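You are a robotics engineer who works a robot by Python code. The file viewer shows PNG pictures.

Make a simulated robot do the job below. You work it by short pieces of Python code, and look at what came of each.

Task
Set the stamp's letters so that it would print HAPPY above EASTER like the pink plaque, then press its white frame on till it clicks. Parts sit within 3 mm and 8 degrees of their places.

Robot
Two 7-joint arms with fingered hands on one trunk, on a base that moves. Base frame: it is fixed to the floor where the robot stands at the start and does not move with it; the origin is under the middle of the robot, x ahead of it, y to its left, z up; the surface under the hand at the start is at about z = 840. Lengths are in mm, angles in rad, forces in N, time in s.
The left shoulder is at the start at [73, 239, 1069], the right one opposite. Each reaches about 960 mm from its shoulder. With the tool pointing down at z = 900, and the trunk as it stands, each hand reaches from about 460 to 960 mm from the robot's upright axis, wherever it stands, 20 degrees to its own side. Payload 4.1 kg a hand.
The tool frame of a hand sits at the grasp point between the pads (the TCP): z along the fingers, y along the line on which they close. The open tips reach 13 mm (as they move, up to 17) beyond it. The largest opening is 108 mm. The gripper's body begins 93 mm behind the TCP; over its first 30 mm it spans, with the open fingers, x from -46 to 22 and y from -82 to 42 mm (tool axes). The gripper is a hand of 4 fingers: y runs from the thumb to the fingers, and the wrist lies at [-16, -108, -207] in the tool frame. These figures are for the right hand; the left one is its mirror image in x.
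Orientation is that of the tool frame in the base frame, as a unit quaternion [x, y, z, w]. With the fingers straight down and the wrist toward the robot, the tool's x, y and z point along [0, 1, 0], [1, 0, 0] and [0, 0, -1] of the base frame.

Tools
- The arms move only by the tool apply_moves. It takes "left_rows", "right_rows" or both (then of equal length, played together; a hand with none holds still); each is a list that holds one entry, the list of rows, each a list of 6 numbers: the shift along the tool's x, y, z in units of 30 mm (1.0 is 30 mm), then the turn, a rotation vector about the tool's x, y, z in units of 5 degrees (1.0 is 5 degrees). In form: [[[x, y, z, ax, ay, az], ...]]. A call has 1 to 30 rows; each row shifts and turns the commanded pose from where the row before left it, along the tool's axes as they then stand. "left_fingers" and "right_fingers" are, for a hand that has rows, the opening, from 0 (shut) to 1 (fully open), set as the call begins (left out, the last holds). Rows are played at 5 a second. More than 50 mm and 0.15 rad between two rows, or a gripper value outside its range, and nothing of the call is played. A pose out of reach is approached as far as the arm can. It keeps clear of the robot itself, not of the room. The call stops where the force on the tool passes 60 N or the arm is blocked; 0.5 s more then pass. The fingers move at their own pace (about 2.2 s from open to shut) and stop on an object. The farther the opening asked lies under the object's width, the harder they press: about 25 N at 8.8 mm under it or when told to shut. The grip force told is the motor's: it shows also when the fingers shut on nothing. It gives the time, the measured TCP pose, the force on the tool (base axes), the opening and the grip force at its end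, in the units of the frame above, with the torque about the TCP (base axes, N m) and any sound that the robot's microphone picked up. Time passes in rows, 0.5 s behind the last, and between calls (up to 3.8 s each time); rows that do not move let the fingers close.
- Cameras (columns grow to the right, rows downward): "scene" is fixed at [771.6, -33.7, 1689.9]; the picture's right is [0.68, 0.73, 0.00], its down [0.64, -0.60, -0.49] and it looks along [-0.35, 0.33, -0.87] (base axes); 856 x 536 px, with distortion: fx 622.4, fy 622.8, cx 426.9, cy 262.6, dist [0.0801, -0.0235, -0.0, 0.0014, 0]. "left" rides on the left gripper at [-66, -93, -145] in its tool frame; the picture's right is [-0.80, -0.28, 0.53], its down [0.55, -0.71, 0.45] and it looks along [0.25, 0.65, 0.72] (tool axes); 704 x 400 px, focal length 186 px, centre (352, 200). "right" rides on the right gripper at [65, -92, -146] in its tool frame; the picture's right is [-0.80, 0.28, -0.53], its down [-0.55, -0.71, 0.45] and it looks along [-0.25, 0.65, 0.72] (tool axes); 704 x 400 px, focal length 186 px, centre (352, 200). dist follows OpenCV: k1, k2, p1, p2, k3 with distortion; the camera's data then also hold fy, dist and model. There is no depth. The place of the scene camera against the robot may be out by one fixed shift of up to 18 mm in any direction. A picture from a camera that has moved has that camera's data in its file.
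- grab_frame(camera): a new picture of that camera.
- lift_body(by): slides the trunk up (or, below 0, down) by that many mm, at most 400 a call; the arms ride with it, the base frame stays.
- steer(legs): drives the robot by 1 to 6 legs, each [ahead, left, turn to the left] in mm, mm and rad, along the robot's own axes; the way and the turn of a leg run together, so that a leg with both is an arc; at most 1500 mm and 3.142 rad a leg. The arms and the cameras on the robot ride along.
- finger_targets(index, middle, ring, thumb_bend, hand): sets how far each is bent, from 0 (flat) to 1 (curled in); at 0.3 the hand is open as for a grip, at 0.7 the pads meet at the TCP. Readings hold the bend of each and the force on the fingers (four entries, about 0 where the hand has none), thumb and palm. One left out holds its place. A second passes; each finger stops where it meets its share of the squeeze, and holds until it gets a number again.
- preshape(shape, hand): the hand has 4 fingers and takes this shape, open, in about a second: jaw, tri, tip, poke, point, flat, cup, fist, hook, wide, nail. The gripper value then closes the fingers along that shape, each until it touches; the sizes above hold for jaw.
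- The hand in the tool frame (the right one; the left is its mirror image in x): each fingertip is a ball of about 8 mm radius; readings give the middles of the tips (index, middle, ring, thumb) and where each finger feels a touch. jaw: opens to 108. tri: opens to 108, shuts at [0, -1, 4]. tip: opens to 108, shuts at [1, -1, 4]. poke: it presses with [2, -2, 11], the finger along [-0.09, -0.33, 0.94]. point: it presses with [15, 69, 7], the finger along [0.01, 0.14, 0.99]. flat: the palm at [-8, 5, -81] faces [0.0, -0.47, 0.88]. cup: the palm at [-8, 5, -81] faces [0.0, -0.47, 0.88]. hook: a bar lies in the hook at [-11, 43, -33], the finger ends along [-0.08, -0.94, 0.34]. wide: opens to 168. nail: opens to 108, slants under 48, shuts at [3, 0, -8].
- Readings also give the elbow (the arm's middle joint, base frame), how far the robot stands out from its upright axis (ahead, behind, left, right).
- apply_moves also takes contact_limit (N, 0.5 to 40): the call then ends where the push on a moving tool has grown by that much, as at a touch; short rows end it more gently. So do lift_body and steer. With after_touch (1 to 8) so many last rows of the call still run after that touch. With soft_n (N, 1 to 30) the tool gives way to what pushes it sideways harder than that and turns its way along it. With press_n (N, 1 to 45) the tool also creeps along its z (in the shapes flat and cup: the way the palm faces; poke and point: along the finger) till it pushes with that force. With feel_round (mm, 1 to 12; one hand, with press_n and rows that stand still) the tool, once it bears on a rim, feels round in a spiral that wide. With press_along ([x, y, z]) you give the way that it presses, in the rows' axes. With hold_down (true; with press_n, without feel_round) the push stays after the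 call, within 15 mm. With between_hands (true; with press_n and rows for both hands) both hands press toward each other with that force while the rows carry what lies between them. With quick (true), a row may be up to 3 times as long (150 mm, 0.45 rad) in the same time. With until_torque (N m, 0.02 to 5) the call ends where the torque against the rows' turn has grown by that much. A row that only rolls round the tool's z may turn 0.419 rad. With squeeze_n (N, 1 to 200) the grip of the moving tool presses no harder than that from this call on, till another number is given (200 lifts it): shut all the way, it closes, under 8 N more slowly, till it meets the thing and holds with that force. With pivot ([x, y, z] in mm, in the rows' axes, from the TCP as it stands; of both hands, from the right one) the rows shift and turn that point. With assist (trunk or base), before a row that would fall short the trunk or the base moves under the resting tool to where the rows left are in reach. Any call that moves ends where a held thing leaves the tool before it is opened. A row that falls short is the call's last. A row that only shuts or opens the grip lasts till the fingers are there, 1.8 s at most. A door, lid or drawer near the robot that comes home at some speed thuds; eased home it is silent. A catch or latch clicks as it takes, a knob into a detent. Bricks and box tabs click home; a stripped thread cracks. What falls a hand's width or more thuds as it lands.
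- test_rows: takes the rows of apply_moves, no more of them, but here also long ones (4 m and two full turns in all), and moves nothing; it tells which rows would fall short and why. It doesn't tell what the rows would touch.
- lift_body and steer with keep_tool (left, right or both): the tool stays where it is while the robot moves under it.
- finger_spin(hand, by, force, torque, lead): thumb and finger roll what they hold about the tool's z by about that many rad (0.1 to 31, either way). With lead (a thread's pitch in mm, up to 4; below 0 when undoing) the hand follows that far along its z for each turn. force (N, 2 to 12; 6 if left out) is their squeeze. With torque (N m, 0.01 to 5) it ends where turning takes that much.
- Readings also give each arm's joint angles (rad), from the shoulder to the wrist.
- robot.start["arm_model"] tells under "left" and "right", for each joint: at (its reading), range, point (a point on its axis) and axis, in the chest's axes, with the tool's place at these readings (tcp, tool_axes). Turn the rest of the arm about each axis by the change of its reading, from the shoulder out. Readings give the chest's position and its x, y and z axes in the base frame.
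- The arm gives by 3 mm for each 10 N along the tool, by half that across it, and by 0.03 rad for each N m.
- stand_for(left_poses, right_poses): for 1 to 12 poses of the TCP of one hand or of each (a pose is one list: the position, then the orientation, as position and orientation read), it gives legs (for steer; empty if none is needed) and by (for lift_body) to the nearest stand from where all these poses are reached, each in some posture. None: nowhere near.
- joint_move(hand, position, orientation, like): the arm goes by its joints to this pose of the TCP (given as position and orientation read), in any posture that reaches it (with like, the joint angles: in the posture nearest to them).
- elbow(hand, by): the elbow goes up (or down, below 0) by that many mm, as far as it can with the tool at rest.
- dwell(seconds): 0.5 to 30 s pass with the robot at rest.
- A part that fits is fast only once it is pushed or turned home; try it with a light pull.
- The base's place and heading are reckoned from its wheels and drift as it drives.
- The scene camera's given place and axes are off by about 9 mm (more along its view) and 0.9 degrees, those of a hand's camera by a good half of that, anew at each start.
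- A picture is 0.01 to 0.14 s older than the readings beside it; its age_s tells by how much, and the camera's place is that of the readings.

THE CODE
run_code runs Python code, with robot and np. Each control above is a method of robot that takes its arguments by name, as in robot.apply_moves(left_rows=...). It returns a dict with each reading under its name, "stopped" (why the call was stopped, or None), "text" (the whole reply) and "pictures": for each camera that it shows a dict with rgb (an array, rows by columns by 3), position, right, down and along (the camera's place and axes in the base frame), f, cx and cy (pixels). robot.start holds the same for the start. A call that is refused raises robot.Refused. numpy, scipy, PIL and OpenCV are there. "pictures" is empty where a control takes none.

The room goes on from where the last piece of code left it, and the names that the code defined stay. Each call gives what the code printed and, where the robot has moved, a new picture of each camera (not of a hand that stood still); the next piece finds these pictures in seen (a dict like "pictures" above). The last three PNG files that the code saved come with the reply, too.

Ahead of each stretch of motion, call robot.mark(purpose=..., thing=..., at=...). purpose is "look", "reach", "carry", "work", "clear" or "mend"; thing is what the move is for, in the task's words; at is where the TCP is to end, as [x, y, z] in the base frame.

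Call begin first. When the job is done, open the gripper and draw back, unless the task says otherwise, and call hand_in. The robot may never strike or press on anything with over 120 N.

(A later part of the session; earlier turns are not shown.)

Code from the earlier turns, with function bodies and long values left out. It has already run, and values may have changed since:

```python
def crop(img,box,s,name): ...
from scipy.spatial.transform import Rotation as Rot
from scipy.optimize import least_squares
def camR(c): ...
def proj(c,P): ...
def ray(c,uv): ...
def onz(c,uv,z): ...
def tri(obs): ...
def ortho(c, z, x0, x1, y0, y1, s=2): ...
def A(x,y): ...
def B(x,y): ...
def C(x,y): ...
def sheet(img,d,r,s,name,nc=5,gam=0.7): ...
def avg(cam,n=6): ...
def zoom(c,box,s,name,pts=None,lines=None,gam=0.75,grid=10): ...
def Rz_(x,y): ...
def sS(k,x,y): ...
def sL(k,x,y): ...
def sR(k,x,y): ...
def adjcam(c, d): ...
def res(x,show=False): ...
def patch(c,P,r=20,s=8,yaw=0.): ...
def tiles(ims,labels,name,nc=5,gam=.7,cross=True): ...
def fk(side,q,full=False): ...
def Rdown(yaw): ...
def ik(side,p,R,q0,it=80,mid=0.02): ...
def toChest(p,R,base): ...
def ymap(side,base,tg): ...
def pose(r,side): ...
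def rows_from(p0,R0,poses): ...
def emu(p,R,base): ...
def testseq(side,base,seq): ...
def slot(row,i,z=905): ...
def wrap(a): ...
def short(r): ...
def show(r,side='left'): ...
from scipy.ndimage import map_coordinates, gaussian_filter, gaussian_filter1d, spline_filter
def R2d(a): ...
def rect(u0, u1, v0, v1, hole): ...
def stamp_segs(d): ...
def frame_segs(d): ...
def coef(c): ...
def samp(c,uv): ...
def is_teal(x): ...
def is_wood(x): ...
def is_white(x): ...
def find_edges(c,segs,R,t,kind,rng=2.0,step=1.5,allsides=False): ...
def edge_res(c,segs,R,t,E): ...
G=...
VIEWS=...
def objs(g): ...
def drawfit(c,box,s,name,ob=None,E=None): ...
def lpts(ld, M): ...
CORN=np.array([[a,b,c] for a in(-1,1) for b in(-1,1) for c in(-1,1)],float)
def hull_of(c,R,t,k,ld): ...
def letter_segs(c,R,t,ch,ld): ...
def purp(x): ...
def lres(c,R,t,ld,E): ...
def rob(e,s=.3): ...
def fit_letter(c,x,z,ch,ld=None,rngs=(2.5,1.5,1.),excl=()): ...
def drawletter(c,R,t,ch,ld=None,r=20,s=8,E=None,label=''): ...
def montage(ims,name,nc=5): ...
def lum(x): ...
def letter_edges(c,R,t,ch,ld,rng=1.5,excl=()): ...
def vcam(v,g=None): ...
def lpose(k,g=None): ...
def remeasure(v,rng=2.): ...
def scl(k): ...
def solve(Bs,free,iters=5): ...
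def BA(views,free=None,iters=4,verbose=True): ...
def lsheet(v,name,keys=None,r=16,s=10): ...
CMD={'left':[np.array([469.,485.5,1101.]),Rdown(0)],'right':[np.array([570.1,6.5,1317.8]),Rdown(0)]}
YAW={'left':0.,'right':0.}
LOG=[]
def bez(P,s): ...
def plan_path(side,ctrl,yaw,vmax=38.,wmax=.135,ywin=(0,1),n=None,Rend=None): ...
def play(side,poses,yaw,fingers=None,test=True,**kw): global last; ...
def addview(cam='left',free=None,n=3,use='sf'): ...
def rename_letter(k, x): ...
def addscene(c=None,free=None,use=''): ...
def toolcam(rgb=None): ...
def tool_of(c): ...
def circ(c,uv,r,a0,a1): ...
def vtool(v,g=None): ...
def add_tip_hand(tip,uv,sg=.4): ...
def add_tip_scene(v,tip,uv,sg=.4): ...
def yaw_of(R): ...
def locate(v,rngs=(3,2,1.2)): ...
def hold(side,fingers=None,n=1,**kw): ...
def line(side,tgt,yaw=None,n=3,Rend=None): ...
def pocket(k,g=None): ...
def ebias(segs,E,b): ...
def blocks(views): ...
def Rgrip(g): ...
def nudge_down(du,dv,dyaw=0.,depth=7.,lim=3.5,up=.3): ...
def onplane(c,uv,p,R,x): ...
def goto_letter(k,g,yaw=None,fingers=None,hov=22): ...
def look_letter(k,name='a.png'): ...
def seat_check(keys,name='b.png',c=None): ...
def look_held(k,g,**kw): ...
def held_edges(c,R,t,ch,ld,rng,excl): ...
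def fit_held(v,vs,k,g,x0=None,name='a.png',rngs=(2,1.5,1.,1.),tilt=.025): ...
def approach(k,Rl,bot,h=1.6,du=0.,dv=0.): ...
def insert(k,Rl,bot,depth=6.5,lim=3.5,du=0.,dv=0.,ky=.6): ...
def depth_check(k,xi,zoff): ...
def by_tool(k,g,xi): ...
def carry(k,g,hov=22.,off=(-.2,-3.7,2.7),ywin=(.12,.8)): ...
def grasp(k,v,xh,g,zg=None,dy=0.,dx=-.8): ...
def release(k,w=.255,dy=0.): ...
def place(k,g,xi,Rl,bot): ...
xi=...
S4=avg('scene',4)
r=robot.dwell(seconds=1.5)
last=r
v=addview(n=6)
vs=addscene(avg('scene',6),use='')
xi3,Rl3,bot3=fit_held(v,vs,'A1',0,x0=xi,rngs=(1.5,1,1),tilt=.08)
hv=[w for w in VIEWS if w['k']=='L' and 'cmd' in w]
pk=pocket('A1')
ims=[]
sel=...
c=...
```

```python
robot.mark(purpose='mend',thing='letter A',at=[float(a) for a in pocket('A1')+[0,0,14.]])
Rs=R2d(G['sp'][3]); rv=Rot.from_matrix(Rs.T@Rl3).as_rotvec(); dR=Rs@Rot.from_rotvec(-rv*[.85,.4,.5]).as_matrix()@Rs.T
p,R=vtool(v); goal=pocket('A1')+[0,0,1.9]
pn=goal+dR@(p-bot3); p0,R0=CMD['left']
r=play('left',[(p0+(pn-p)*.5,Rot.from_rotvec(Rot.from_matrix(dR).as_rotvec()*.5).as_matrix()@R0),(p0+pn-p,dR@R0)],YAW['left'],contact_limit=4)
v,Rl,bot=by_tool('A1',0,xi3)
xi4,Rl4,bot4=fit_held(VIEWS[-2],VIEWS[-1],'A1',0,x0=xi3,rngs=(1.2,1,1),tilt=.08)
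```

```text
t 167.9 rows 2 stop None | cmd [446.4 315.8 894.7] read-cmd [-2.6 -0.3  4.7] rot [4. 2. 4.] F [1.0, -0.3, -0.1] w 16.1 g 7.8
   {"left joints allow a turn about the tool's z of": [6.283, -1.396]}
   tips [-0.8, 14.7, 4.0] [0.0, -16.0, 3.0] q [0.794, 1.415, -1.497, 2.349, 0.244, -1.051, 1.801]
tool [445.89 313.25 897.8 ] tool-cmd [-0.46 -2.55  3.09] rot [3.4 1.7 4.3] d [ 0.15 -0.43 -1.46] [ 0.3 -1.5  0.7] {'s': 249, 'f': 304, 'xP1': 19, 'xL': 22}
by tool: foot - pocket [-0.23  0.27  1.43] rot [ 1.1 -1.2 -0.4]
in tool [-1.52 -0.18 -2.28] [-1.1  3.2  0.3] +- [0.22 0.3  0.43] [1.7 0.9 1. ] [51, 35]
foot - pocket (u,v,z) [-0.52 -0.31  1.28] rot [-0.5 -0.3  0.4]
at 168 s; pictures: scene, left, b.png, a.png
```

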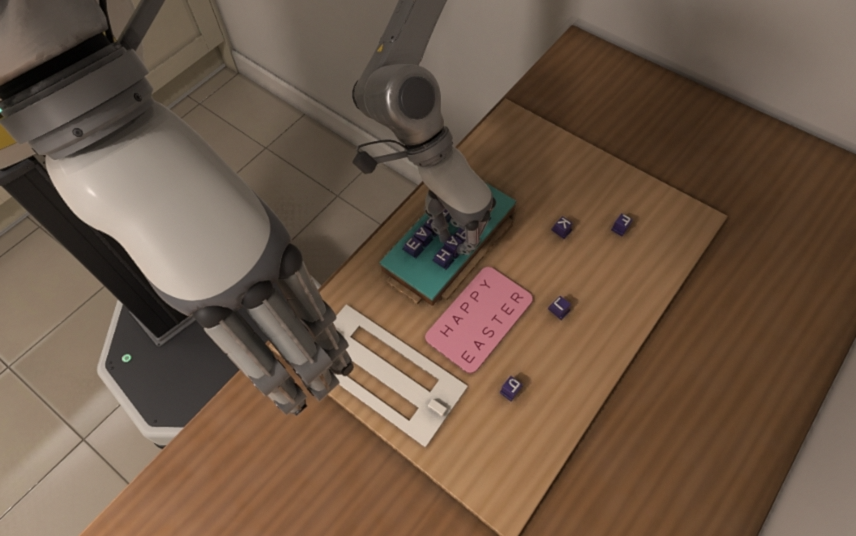

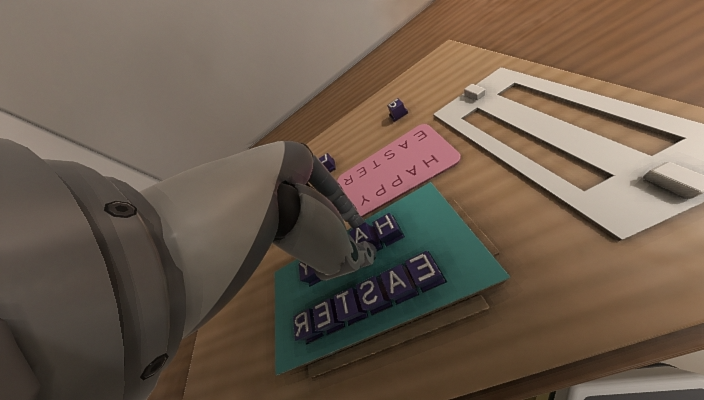

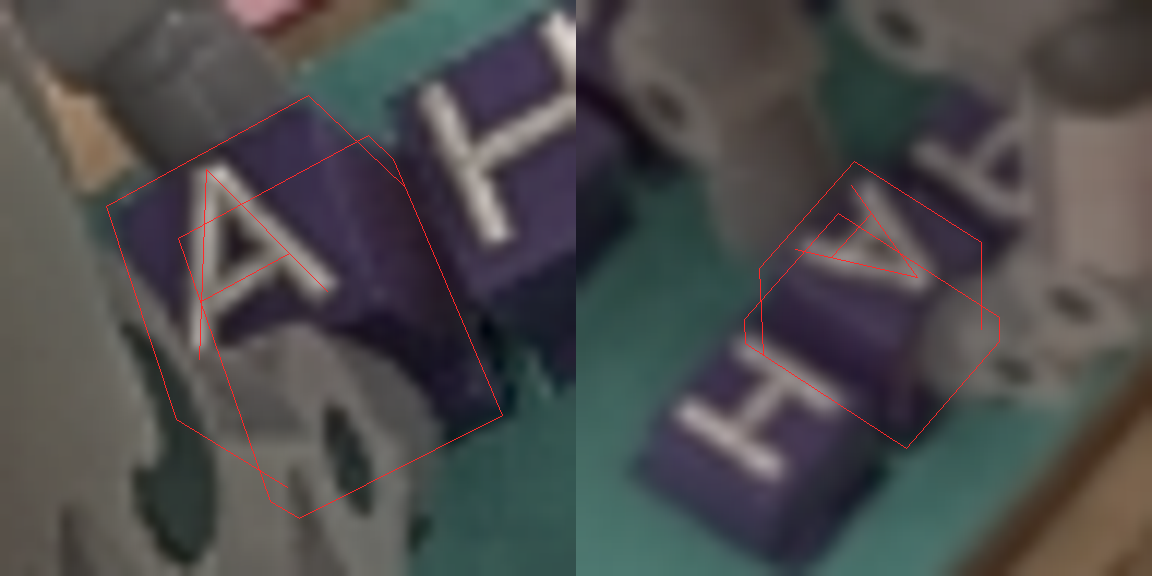

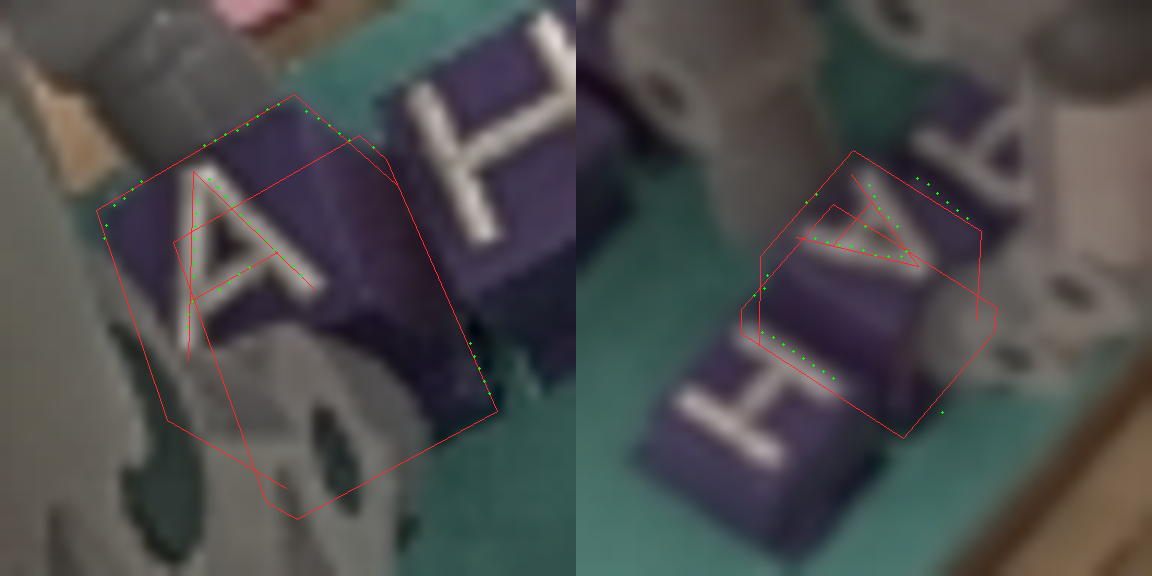

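```python
hv=[w for w in VIEWS if w['k']=='L' and 'cmd' in w]
w0=hv[-5]; print([ (w['id'],vtool(w)[0].round(1)) for w in hv[-5:]])
ims=[]
for w in (hv[-5],hv[-4],hv[-2],hv[-1]):
    c=adjcam(toolcam(w['c']['rgb']),G['L'])
    Rl_=Rot.from_rotvec(xi[3:]).as_matrix()@Rgrip(0)
    ims.append(zoom(c,(345,220,387,258),18,None,gam=.45,grid=0,pts=proj(c,lpts(G['ld'],np.r_[np.c_[np.zeros(4),CORN[1::2]],np.c_[np.ones(4),CORN[[0,1,4,5]]],[[2,1,0,0],[2,-1,1,0],[2,-1,-1,0]]])@Rl_.T+xi[:3])))
montage(ims,'a.png',2)
a=lum(hv[-5]['c']['rgb'].astype(float))[226:245,352:368]
for w in hv[-4:]:
    b=lum(w['c']['rgb'].astype(float))
    def f(x):
        yy,xx=np.mgrid[226:245,352:368]; s=map_coordinates(b,[yy+x[1],xx+x[0]],order=3); return (s*x[2]+x[3]-a).ravel()
    print(least_squares(f,[0,0,1,0]).x[:2])
```

```text
[('d65', array([446.7, 313. , 920.3])), ('d67', array([448.7, 313.1, 898.9])), ('d69', array([447.6, 313.1, 898.2])), ('d70', array([446.5, 313.3, 898.2])), ('d72', array([445.9, 313.2, 897.8]))]
[-0.08   0.036]
[-0.033  0.262]
[0.027 0.127]
[0.065 0.035]
at 168 s; pictures: a.png
```

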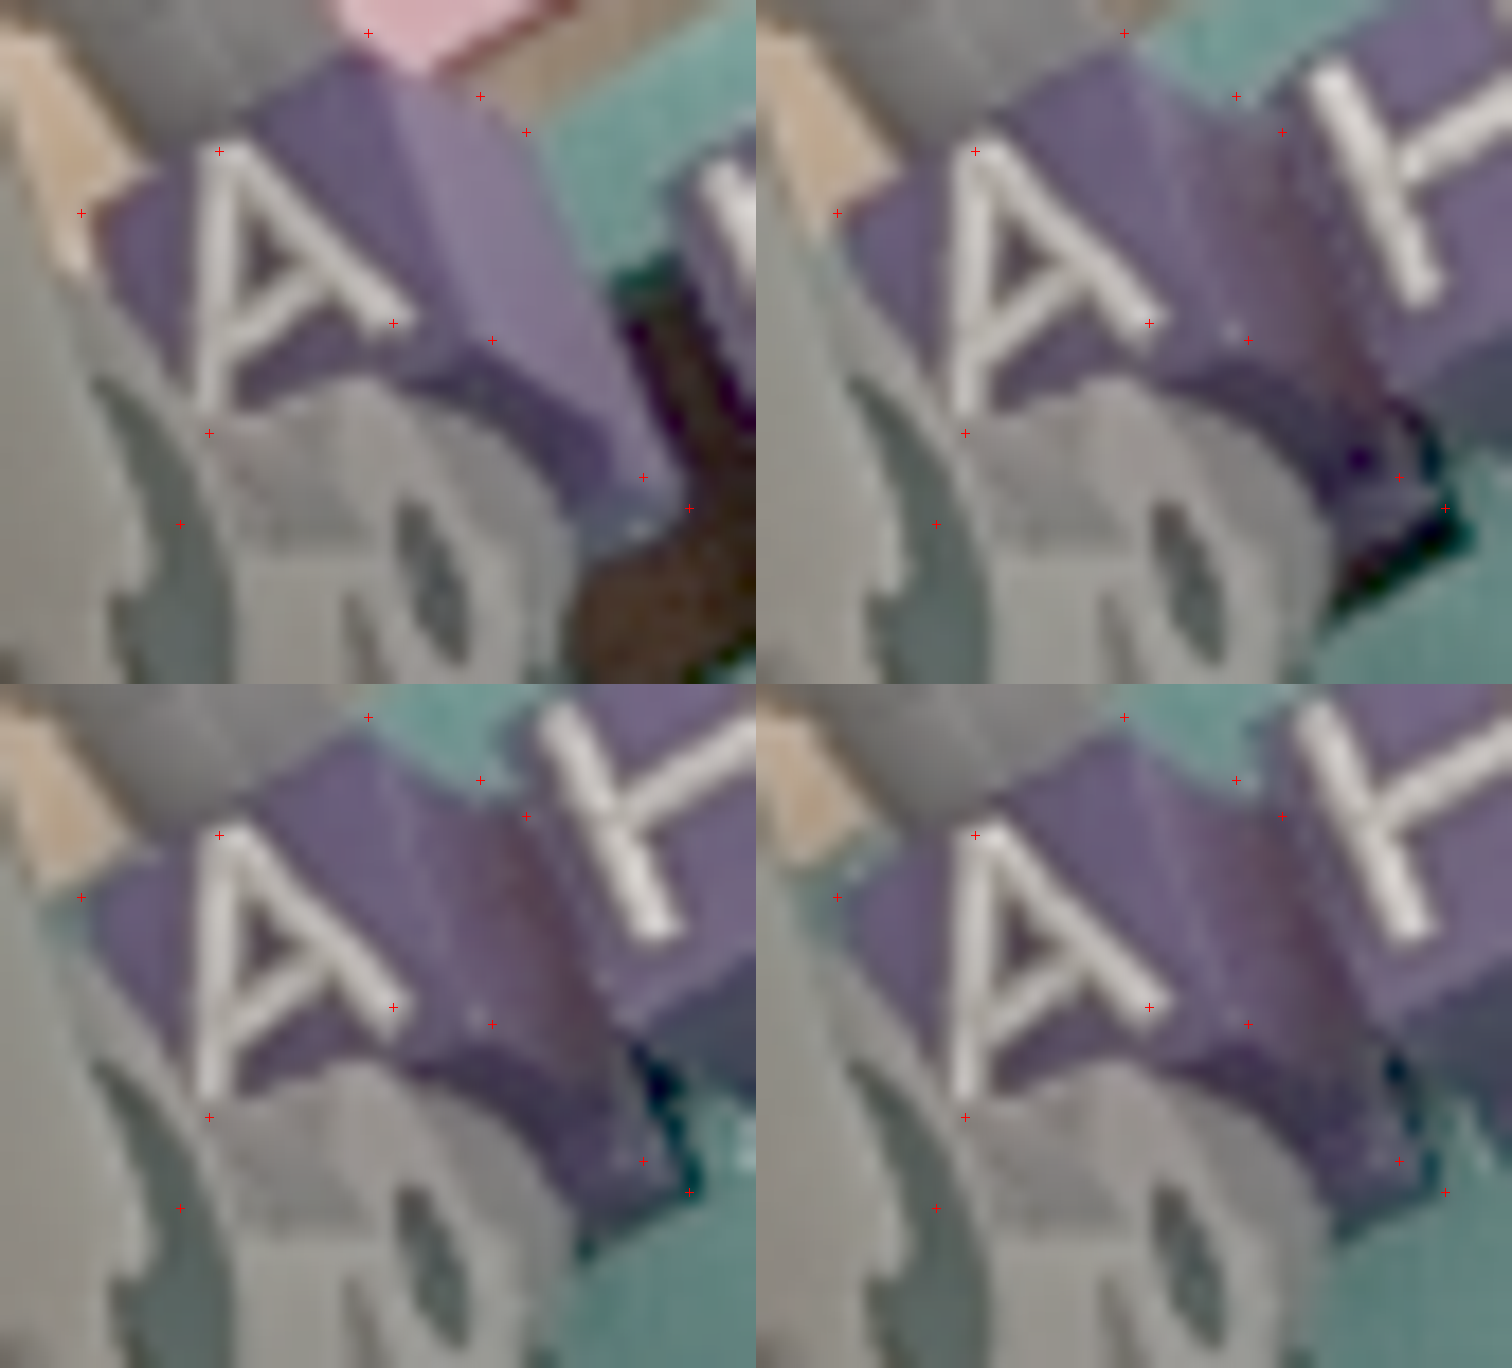

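```python
def foot(v,xi,g):
    p,R=vtool(v); Rl=R@Rot.from_rotvec(xi[3:]).as_matrix()@Rgrip(g); return Rl,p+R@xi[:3]+Rl@[0,0,-G['ld'][2]]
v=hv[-1]; Rl,bot=foot(v,xi,0); print(Rs.T@(bot-pocket('A1')),np.degrees(Rot.from_matrix(Rs.T@Rl).as_rotvec()))
rv=Rot.from_matrix(Rs.T@Rl).as_rotvec(); dR=Rs@Rot.from_rotvec(-rv*[.9,.5,.5]).as_matrix()@Rs.T
p,R=vtool(v); goal=pocket('A1')+[0,0,1.3]
pn=goal+dR@(p-bot); p0,R0=CMD['left']
r=play('left',[(p0+(pn-p)*.5,Rot.from_rotvec(Rot.from_matrix(dR).as_rotvec()*.5).as_matrix()@R0),(p0+pn-p,dR@R0)],YAW['left'],contact_limit=4)
v,Rl,bot=by_tool('A1',0,xi)
```

```text
[-1.2   -1.292  1.158] [-3.353  1.613  0.339]
t 168.8 rows 2 stop None | cmd [447.2 316.2 895. ] read-cmd [-2.  -0.7  3.6] rot [-3. -1.  0.] F [-0.7, 0.0, -0.7] w 16.1 g 8.0
   {"left joints allow a turn about the tool's z of": [1.222, -1.396]}
   tips [-0.8, 14.7, 4.0] [0.0, -16.0, 3.0] q [0.806, 1.395, -1.506, 2.353, 0.236, -1.108, 1.78]
tool [446.82 312.98 897.6 ] tool-cmd [-0.42 -3.24  2.63] rot [-4.3  1.1 -1.4] d [ 1.09 -0.48 -0.14] [-1.  -0.4 -0.8] {'s': 242, 'f': 308, 'xP1': 23, 'xL': 22}
by tool: foot - pocket [-0.08 -0.84  0.85] rot [-0.8  0.8 -0.1]
at 169 s; pictures: scene, b.png
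```

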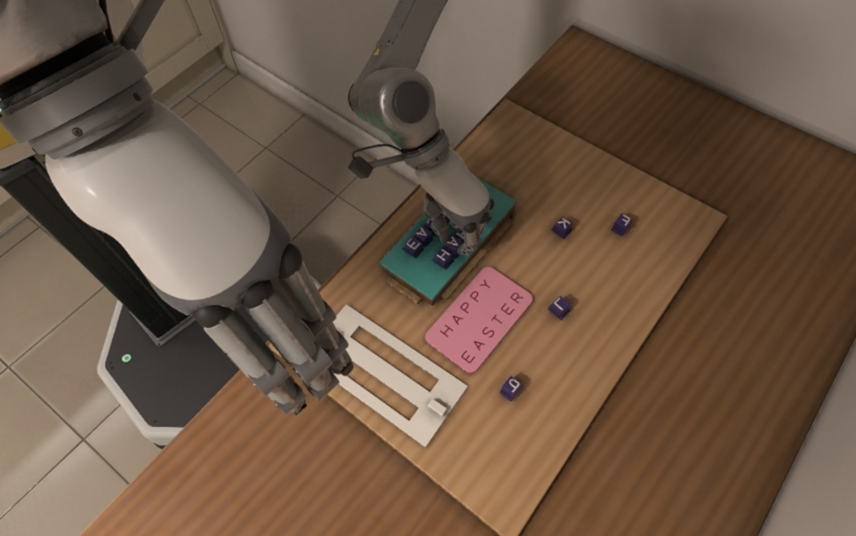

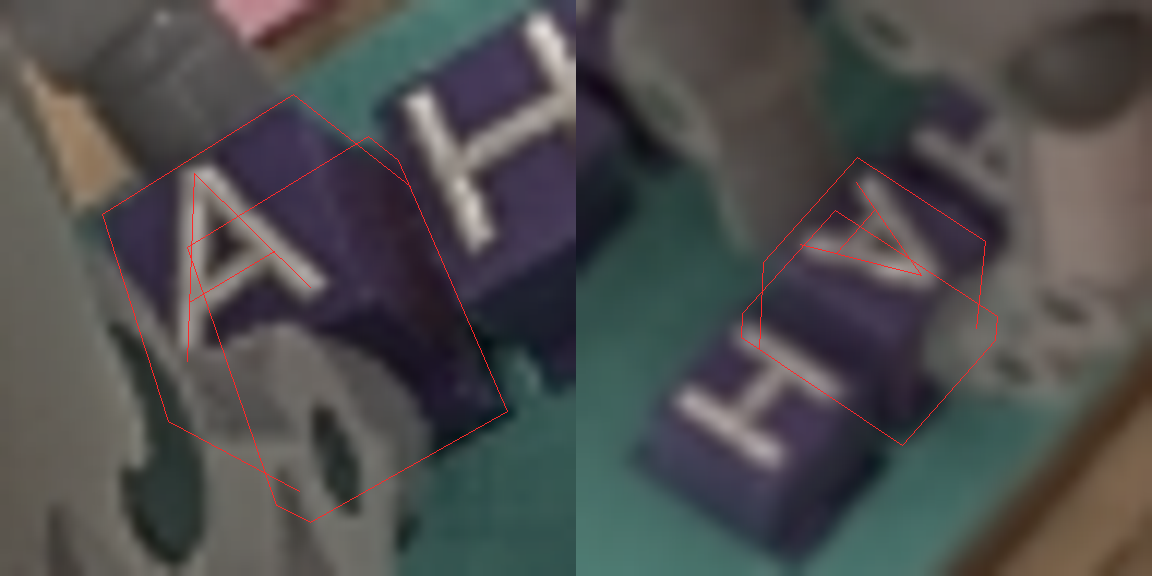

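```python
robot.mark(purpose='carry',thing='letter A',at=[float(a) for a in pocket('A1')+[0,0,14.]])
zoff=vtool(v)[0][2]-CMD['left'][0][2]
r=nudge_down(-.1,.5,depth=5.5,up=-.2)
v,d=depth_check('A1',xi,zoff)
```

```text
t 170.3 rows 5 stop None | cmd [447.1 316.7 889.5] read-cmd [-1.5 -2.2  5.8] rot [-3. -1.  0.] F [-1.8, -0.5, -0.1] w 15.0 g 8.7
   {"left joints allow a turn about the tool's z of": [6.283, -1.396]}
   tips [-0.4, 14.7, 4.0] [0.2, -16.1, 3.0] q [0.799, 1.388, -1.508, 2.344, 0.227, -1.103, 1.782]
tool [447.19 313.34 893.55] tool-cmd [ 0.12 -3.36  4.07] rot [-4.2  0.6 -1.2] d [ 0.24 -2.   -1.46] [-0.5  0.5 -0.1] {'s': 251, 'f': 302, 'xP1': 22, 'xL': 22}
foot by tool [ 0.35 -0.53 -3.2 ]
at 170 s; pictures: scene, left
```

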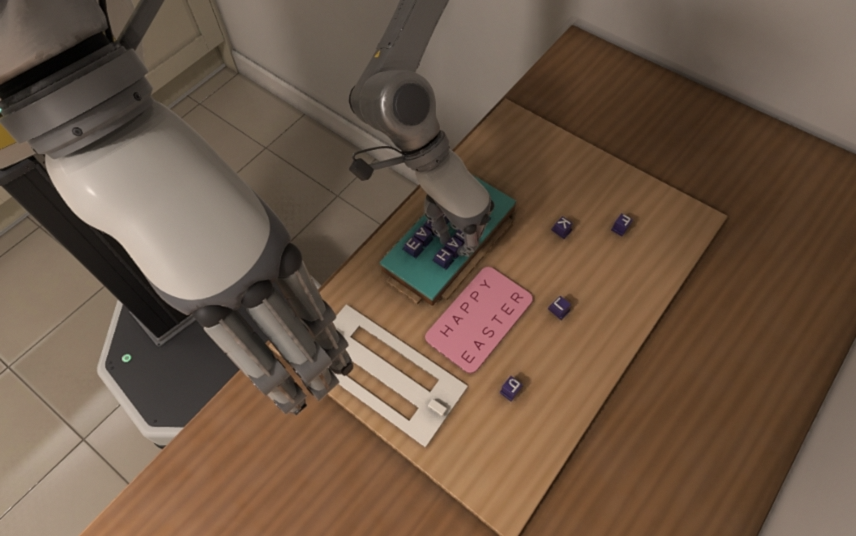

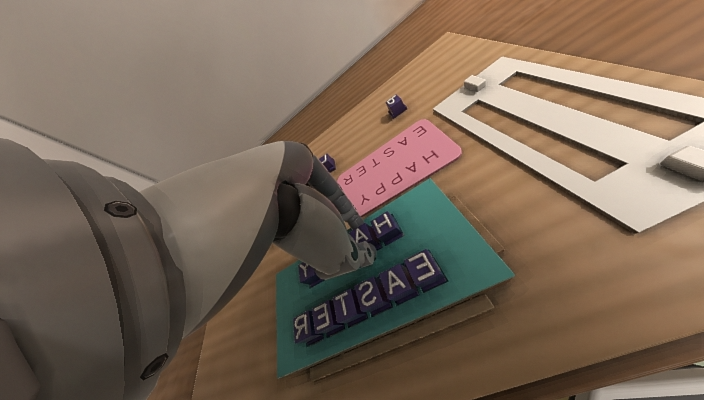

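```python
r=release('A1',w=.25,dy=-.2)
OFF=np.array([0.,-2.5,1.5])
r=goto_letter('P1',0)
v,xh,ok=look_letter('P1'); print(ok)
seat_check(['H','A1','P2','Y','S','A2'])
```

```text
t 172.0 rows 2 stop None | cmd [446.9 316.7 890.5] read-cmd [-1.5 -1.8  4.7] rot [-4.  0.  0.] F [-0.2, -0.3, -1.0] w 27.0 g 0.0
   {"left joints allow a turn about the tool's z of": [1.222, -1.396]}
   tips [-0.1, 21.6, 4.3] [1.2, -22.8, 2.4] q [0.798, 1.389, -1.506, 2.344, 0.225, -1.103, 1.782]
t 175.5 rows 15 stop None | cmd [650.6 224.3 891.8] read-cmd [-3.1 -2.1  3.5] rot [-0.  6.  6.] F [0.9, -0.1, 0.4] w 26.6 g 0.1
   {"left joints allow a turn about the tool's z of": [2.443, -0.873]}
   tips [-0.1, 21.6, 4.3] [1.2, -22.8, 2.4] q [1.21, 0.546, -1.374, 1.299, 1.079, -1.901, 2.662]
tool [650.39 221.16 894.27] tool-cmd [-0.16 -3.14  2.47] rot [-0.3  6.9  3.7] d [ 0.15  1.64 -1.64] [-1.4 -0.3  1. ] {'s': 0, 'f': 153, 'xP1': 42, 'xL': 22, 'xF': 25}
P1 shift [-0.14  0.15  0.01] 42 0.1 in tool [-0.24  0.77 20.97]
True
 seat H [0. 0. 0.] [0. 0. 0.] 0
 seat A1 [0.08 0.16 1.94] [ 0.1 -0.1  0.1] 10
 seat P2 [0.49 0.35 0.53] [ 0.2 -0.  -0.5] 25
 seat Y [ 0.16  0.06 -0.74] [ 0. -0. -0.] 28
 seat S [0. 0. 0.] [0. 0. 0.] 0
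 seat A2 [0. 0. 0.] [0. 0. 0.] 0
at 175 s; pictures: scene, left, a.png, b.png
```

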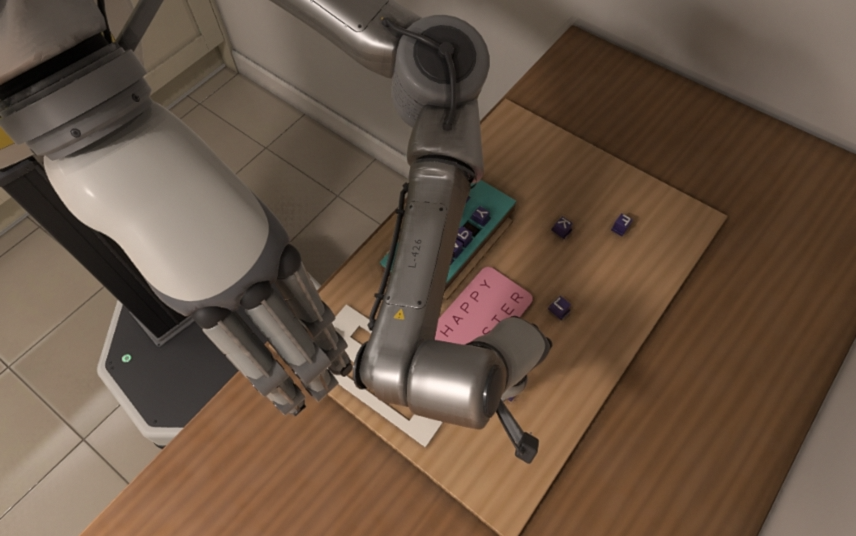

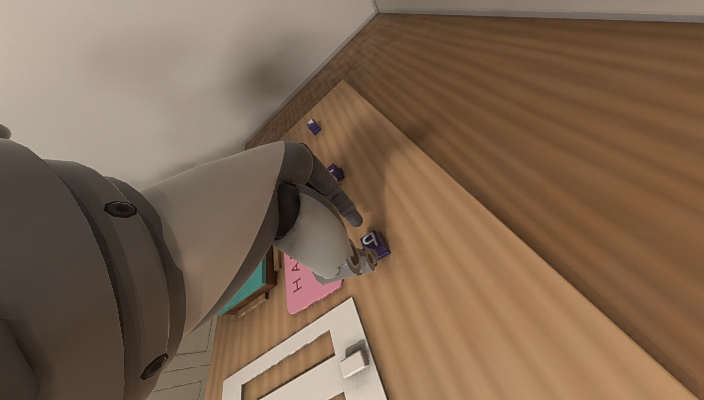

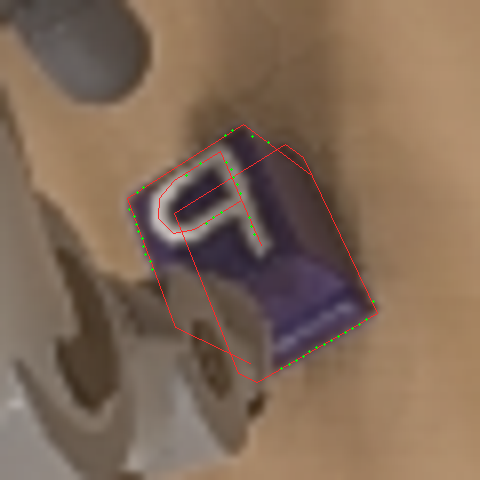

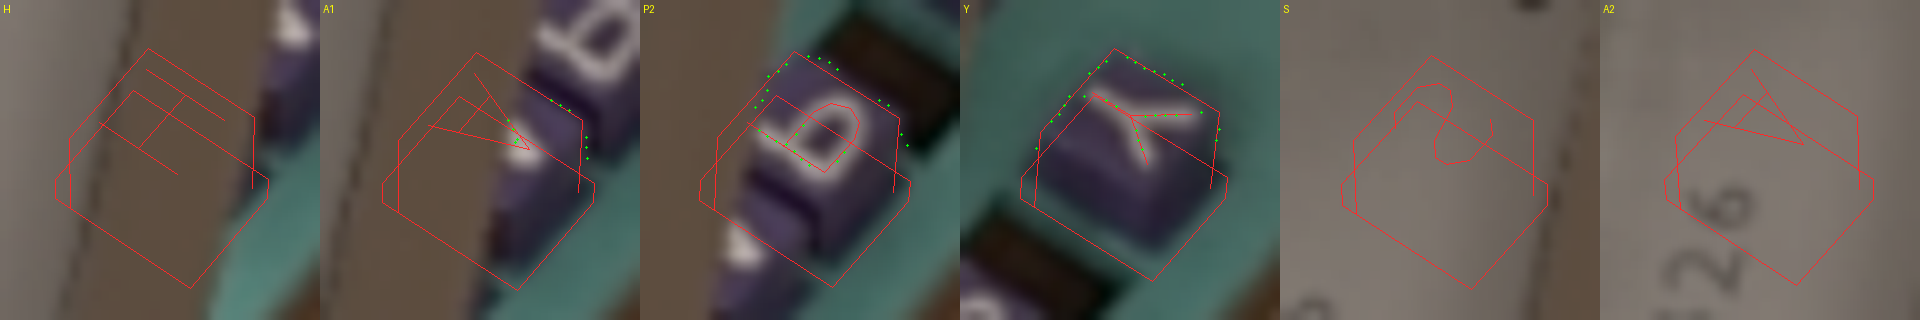

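```python
if grasp('P1',v,xh,0,dx=-.2):
    r=carry('P1',0,hov=23,off=(-.5,-3.,3.2)); xi,Rl,bot=look_held('P1',0)
    seat_check(['H','A1','P2','S','A2','E2'],c=vcam(VIEWS[-1]))
```

```text
t 177.4 rows 3 stop None | cmd [650.4 225.1 868.8] read-cmd [-2.9 -1.3  1.5] rot [-0.  6.  4.] F [0.2, 0.5, 0.7] w 26.6 g 0.1
   {"left joints allow a turn about the tool's z of": [2.618, -0.698]}
   tips [-0.1, 21.6, 4.3] [1.2, -22.8, 2.4] q [1.203, 0.531, -1.412, 1.267, 1.08, -1.855, 2.665]
t 178.7 rows 1 stop None | cmd [650.4 225.1 868.8] read-cmd [-3.  -1.5  1.4] rot [-0.  6.  2.] F [0.0, 0.4, 1.1] w 15.1 g 8.4
   {"left joints allow a turn about the tool's z of": [2.618, -0.698]}
   tips [-1.3, 15.3, 4.9] [0.9, -15.4, 2.3] q [1.203, 0.531, -1.412, 1.267, 1.08, -1.857, 2.665]
[7.2, 0.0, 0.0, 0.1, 7.4, 0.1]
t 183.2 rows 16 stop None | cmd [441.2 362.7 915.8] read-cmd [-2.2 -1.   3.2] rot [-0.  6.  3.] F [0.9, -0.1, -0.6] w 14.5 g 8.4
   {"left joints allow a turn about the tool's z of": [1.047, -1.571]}
   tips [-0.1, 15.2, 4.0] [0.9, -15.4, 2.3] q [0.885, 1.529, -1.606, 2.349, 0.246, -0.977, 1.77]
tool [441.32 359.15 918.7 ] tool-cmd [ 0.16 -3.58  2.92] rot [-0.7  5.6  0.8] d [-0.63 -0.26 -0.08] [-0.1 -0.3  1.1] {'s': 250, 'f': 270, 'xL': 38}
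in tool [-0.79  0.29 -2.7 ] [ 0.1  0.2 -0.6] +- [0.22 0.28 0.43] [1.  0.6 1. ] [52, 34]
foot - pocket (u,v,z) [ 1.72 -1.09 22.49] rot [0.2 0.4 0.6]
 seat H [-0.01  0.04  0.94] [-0.   0.1 -0.5] 33
 seat A1 [0.22 0.18 0.7 ] [ 0.2 -0.1 -0. ] 33
 seat P2 [0.39 0.27 0.34] [ 0.1  0.1 -1.1] 29
 seat S [ 0.4   0.31 -0.1 ] [-0.1  0.   0.3] 25
 seat A2 [0.07 0.09 0.56] [ 0.2 -0.2  1.3] 29
 seat E2 [0.3  0.28 0.12] [-0.1  0.  -0.1] 24
at 183 s; pictures: scene, left, a.png, b.png
```

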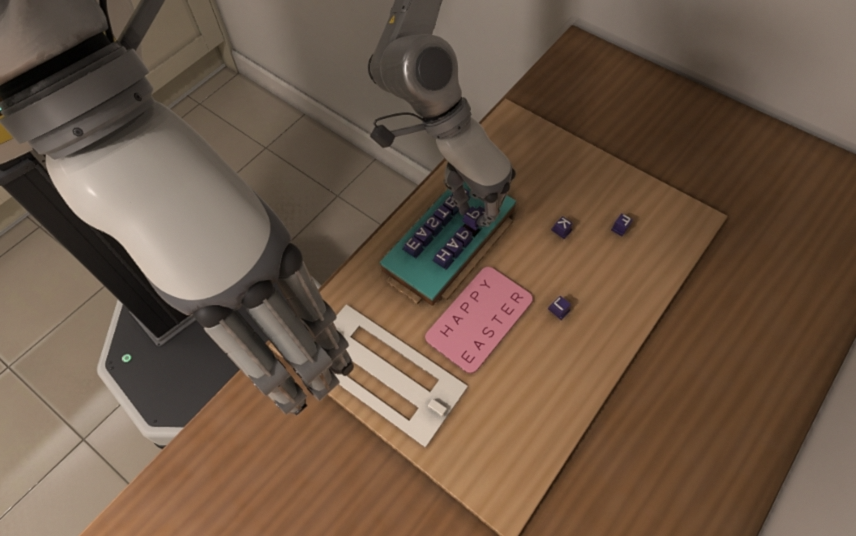

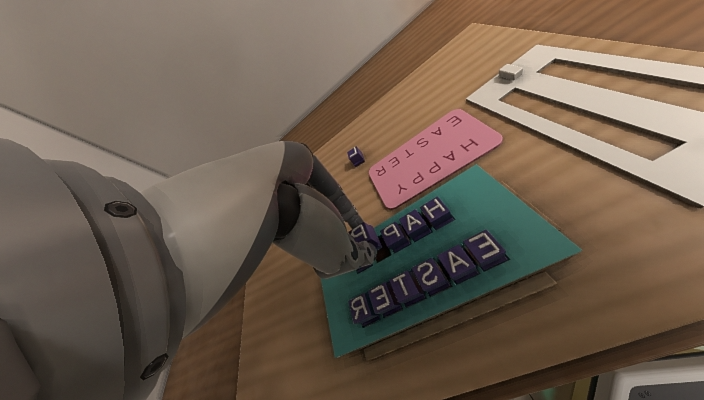

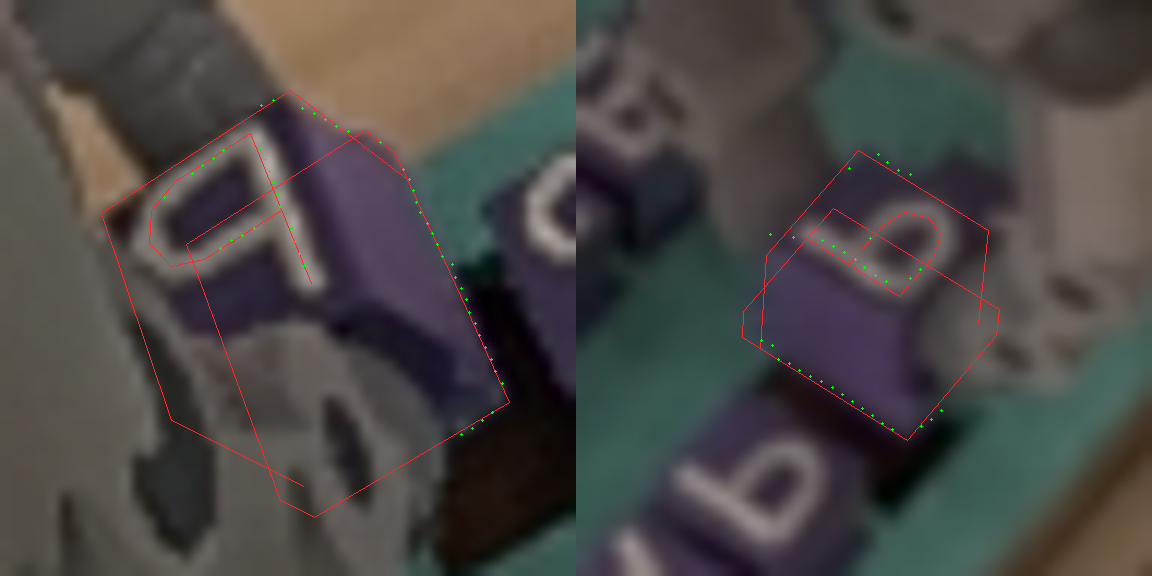

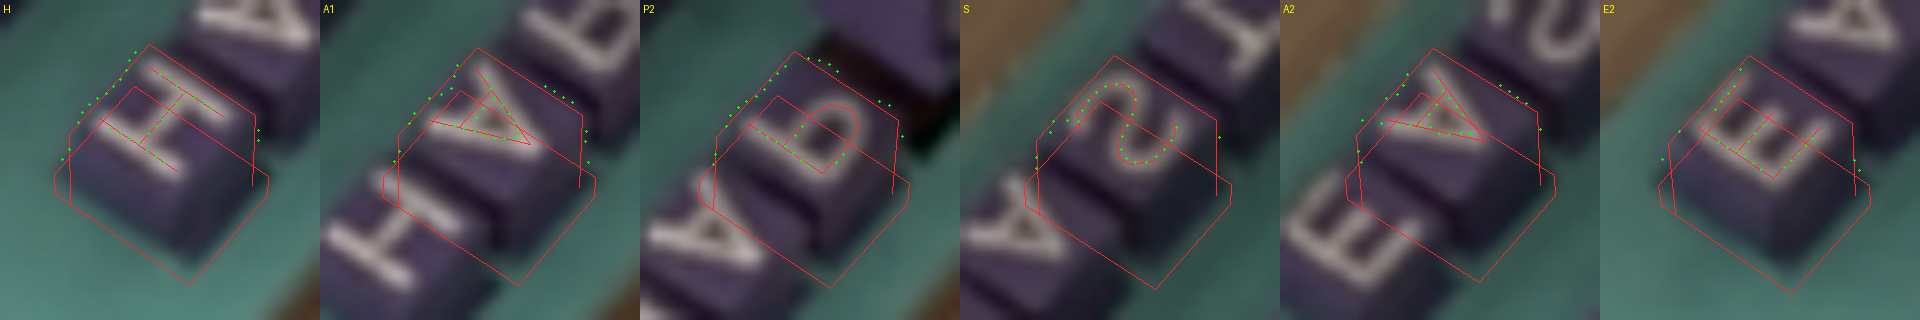

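```python
r=approach('P1',Rl,bot,h=4.)
v,Rl,bot=by_tool('P1',0,xi)
zoff=vtool(v)[0][2]-CMD['left'][0][2]
Rs=R2d(G['sp'][3]); e=pocket('P1')+Rs@[-.15,-.1,0]-bot; p0,R0=CMD['left']; h=-e[2]
zs_=[-(h-3.)]+list(-np.linspace(h-3,h+5.2,7)[1:])
r=play('left',[(p0+np.r_[e[:2],z],R0) for z in zs_],YAW['left'],contact_limit=3.5,test=False)
if r['stopped']: CMD['left'][0][:2]=p0[:2]+e[:2]
v,d=depth_check('P1',xi,zoff)
```

```text
t 184.3 rows 3 stop None | cmd [439.3 363.6 897.3] read-cmd [-1.9 -1.4  3.5] rot [-2.  7. -2.] F [-0.1, 0.1, 0.0] w 15.1 g 7.8
   {"left joints allow a turn about the tool's z of": [1.222, -1.571]}
   tips [-0.5, 14.7, 5.2] [0.9, -15.4, 2.3] q [0.843, 1.504, -1.607, 2.314, 0.197, -0.956, 1.784]
tool [439.31 360.42 899.69] tool-cmd [ 0.01 -3.13  2.4 ] rot [-1.3  6.9 -0.4] d [ 0.7  -0.53 -0.14] [-0.8 -0.5  1. ] {'s': 248, 'f': 267, 'xL': 39}
by tool: foot - pocket [-0.12  0.45  3.48] rot [0.2 0.5 0.1]
t 186.0 rows 7 stop stopped in row 6 (left hand): the force on the tool changed by as much as was asked; the commanded pose now lies on the row's line, as far along as the tool got | cmd [439.3 363.  888.6] read-cmd [-1.5 -1.7  8. ] rot [1. 7. 1.] F [0.4, 0.8, 0.3] w 13.6 g 7.8
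   {"left joints allow a turn about the tool's z of": [1.222, -1.571], 'stopped in row 6 (left hand)': "the force on the tool changed by as much as was asked; the commanded pose now lies on the row's line, as far along as the tool got"}
   tips [-0.5, 14.7, 5.2] [0.9, -15.4, 2.3] q [0.836, 1.496, -1.607, 2.307, 0.187, -0.958, 1.789]
tool [439.21 359.45 895.71] tool-cmd [-0.12 -3.55 -0.89] rot [-1.3  6.8  0.1] d [-0.23 -0.48 -0.47] [-0.3  0.   1.3] {'s': 253, 'f': 265, 'xL': 41}
foot by tool [-0.34 -0.49 -0.5 ]
at 186 s; pictures: scene, left, b.png
```

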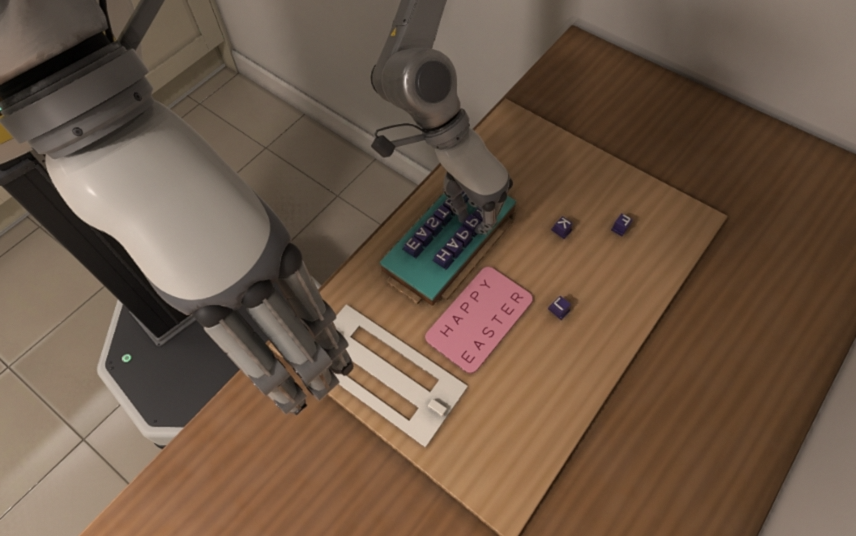

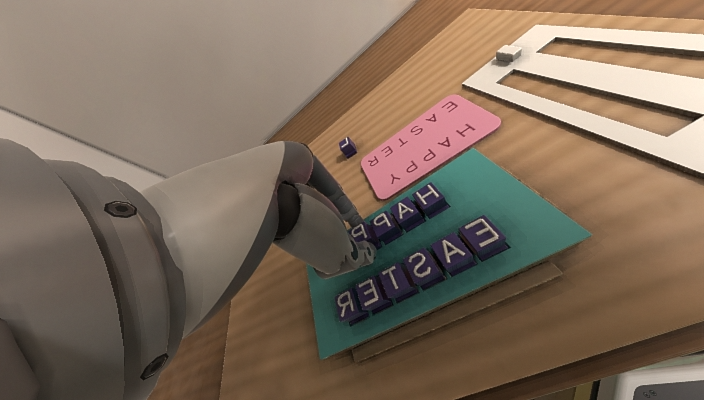

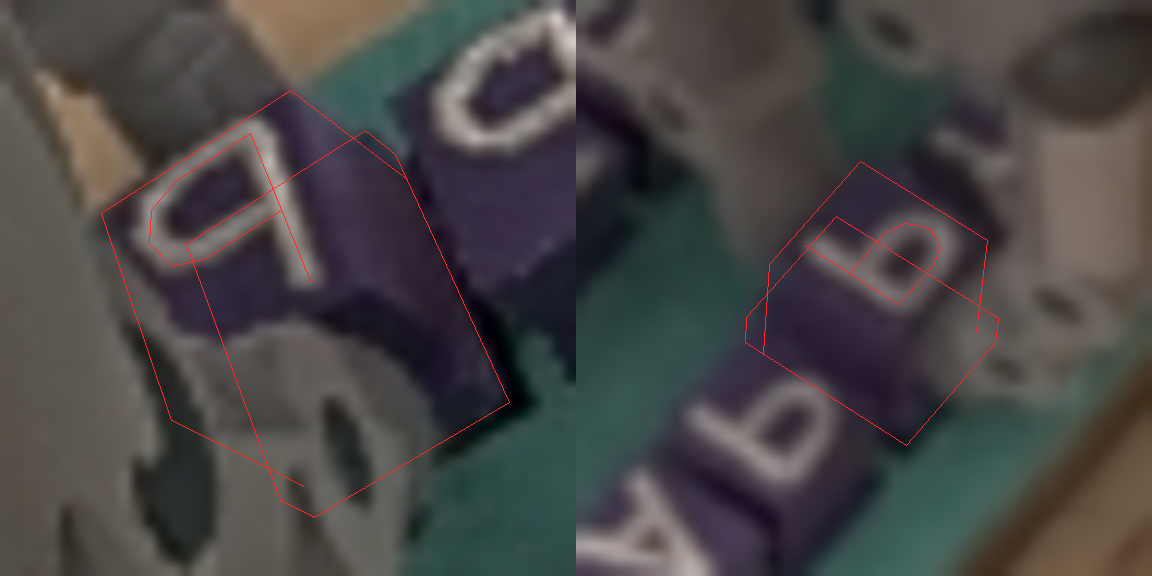

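```python
hv=[w for w in VIEWS if w['k']=='L' and 'cmd' in w]
def gshift(w0,w):
    a=lum(w0['c']['rgb'].astype(float))[226:244,352:368]; b=lum(w['c']['rgb'].astype(float)); yy,xx=np.mgrid[226:244,352:368]
    return least_squares(lambda x:(map_coordinates(b,[yy+x[1],xx+x[0]],order=3)*x[2]+x[3]-a).ravel(),[0,0,1,0],loss='soft_l1',f_scale=8).x[:2]
print(gshift(hv[-3],hv[-2]),gshift(hv[-3],hv[-1]))
v=hv[-1]; vs=addscene(avg('scene',6),use='')
xi2,Rl2,bot2=fit_held(v,vs,'P1',0,x0=xi,rngs=(1.2,1,1),tilt=.015)
ims=[]
for w in hv[-3:]:
    c=vcam(w); Rl_,b_=foot(w,xi,0); pk=pocket('P1')
    pts=[proj(c,b_+Rl_@[a*12.7,b*9.7,0]) for a,b in[(-1,-1),(1,-1)]]
    ims.append(zoom(c,(347,220,392,260),13,None,gam=.45,grid=0,pts=pts,lines=[[proj(c,pk+Rs@[a*13.1,b*10,0]) for a,b in[(1,-1),(-1,-1),(-1,0)]]] if w is not hv[-3] else None))
ims.append(zoom(c,(347,220,392,260),13,None,gam=.45,grid=0))
montage(ims,'b.png',2)
```

```text
[-0.218 -0.569] [ 0.054 -0.498]
in tool [-0.92  0.74 -2.61] [0.1 0.2 0.2] +- [0.25 0.27 0.43] [0.8 0.7 1.5] [32, 21]
foot - pocket (u,v,z) [ 0.09 -0.61 -0.6 ] rot [ 0.2  0.5 -0.6]
at 186 s; pictures: a.png, b.png
```

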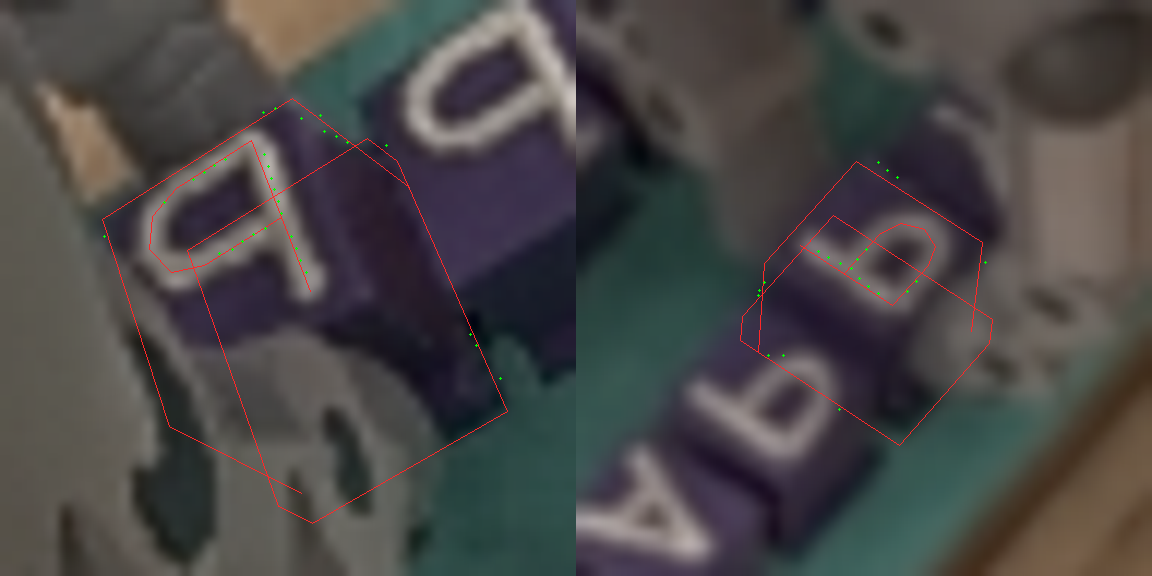

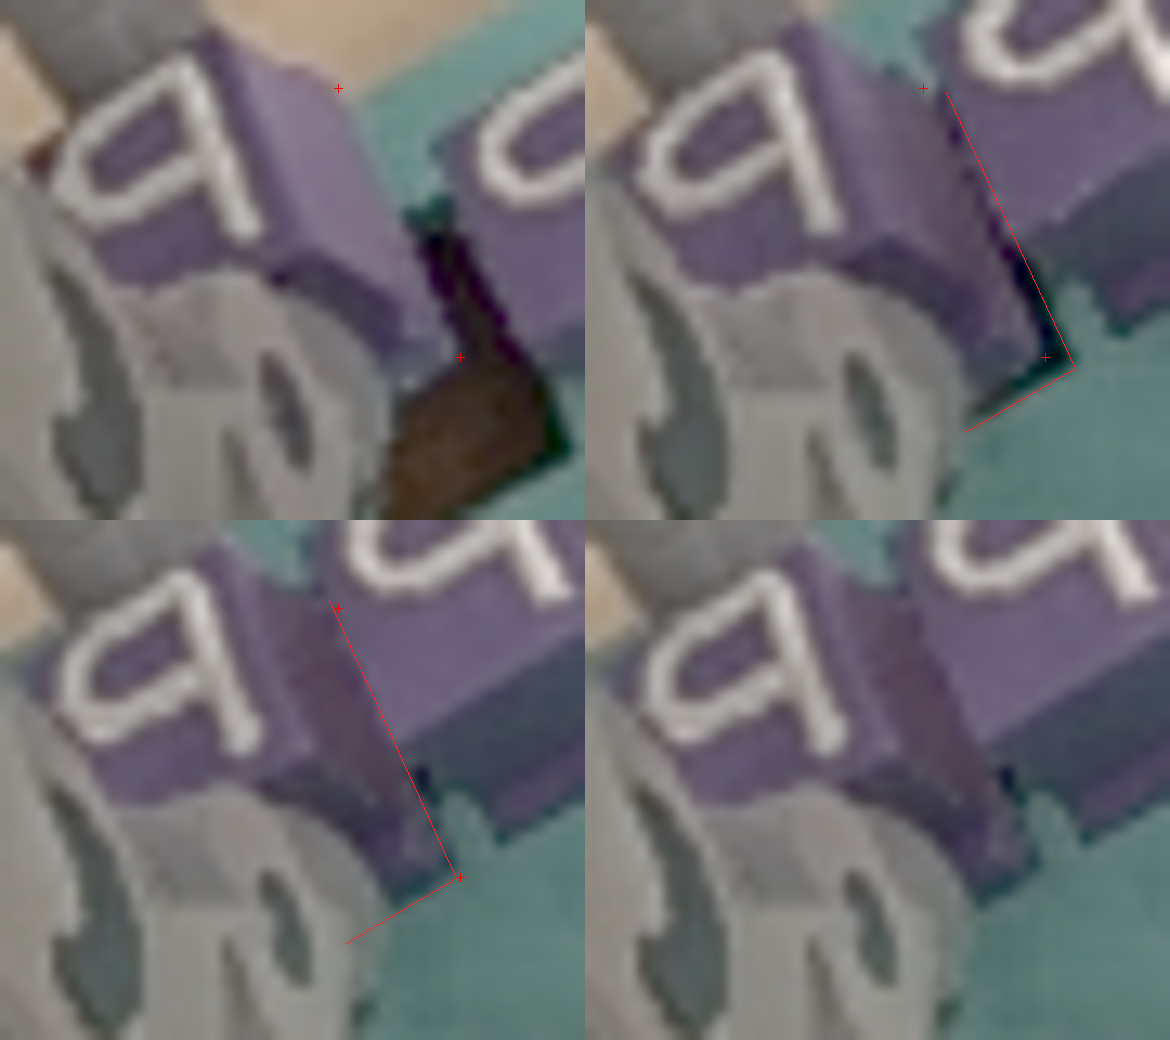

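```python
zoff=vtool(v)[0][2]-CMD['left'][0][2]
r=nudge_down(-.15,.6,depth=5.2,up=.1)
v,d=depth_check('P1',xi2,zoff)
```

```text
t 187.5 rows 5 stop None | cmd [439.1 363.6 888.1] read-cmd [-2.5 -3.   5.1] rot [1. 4. 1.] F [1.1, 0.2, 1.7] w 13.6 g 8.2
   {"left joints allow a turn about the tool's z of": [6.283, -1.571]}
   tips [-0.5, 14.7, 5.2] [0.9, -15.4, 2.3] q [0.824, 1.491, -1.606, 2.3, 0.173, -0.955, 1.796]
tool [438.91 359.76 892.05] tool-cmd [-0.19 -3.82  3.94] rot [-0.9  4.3  0.4] d [0.02 0.76 0.65] [0.2 0.7 1.2] {'s': 250, 'f': 260, 'xL': 41}
foot by tool [-0.11 -0.26 -4.26]
at 187 s; pictures: scene, left
```

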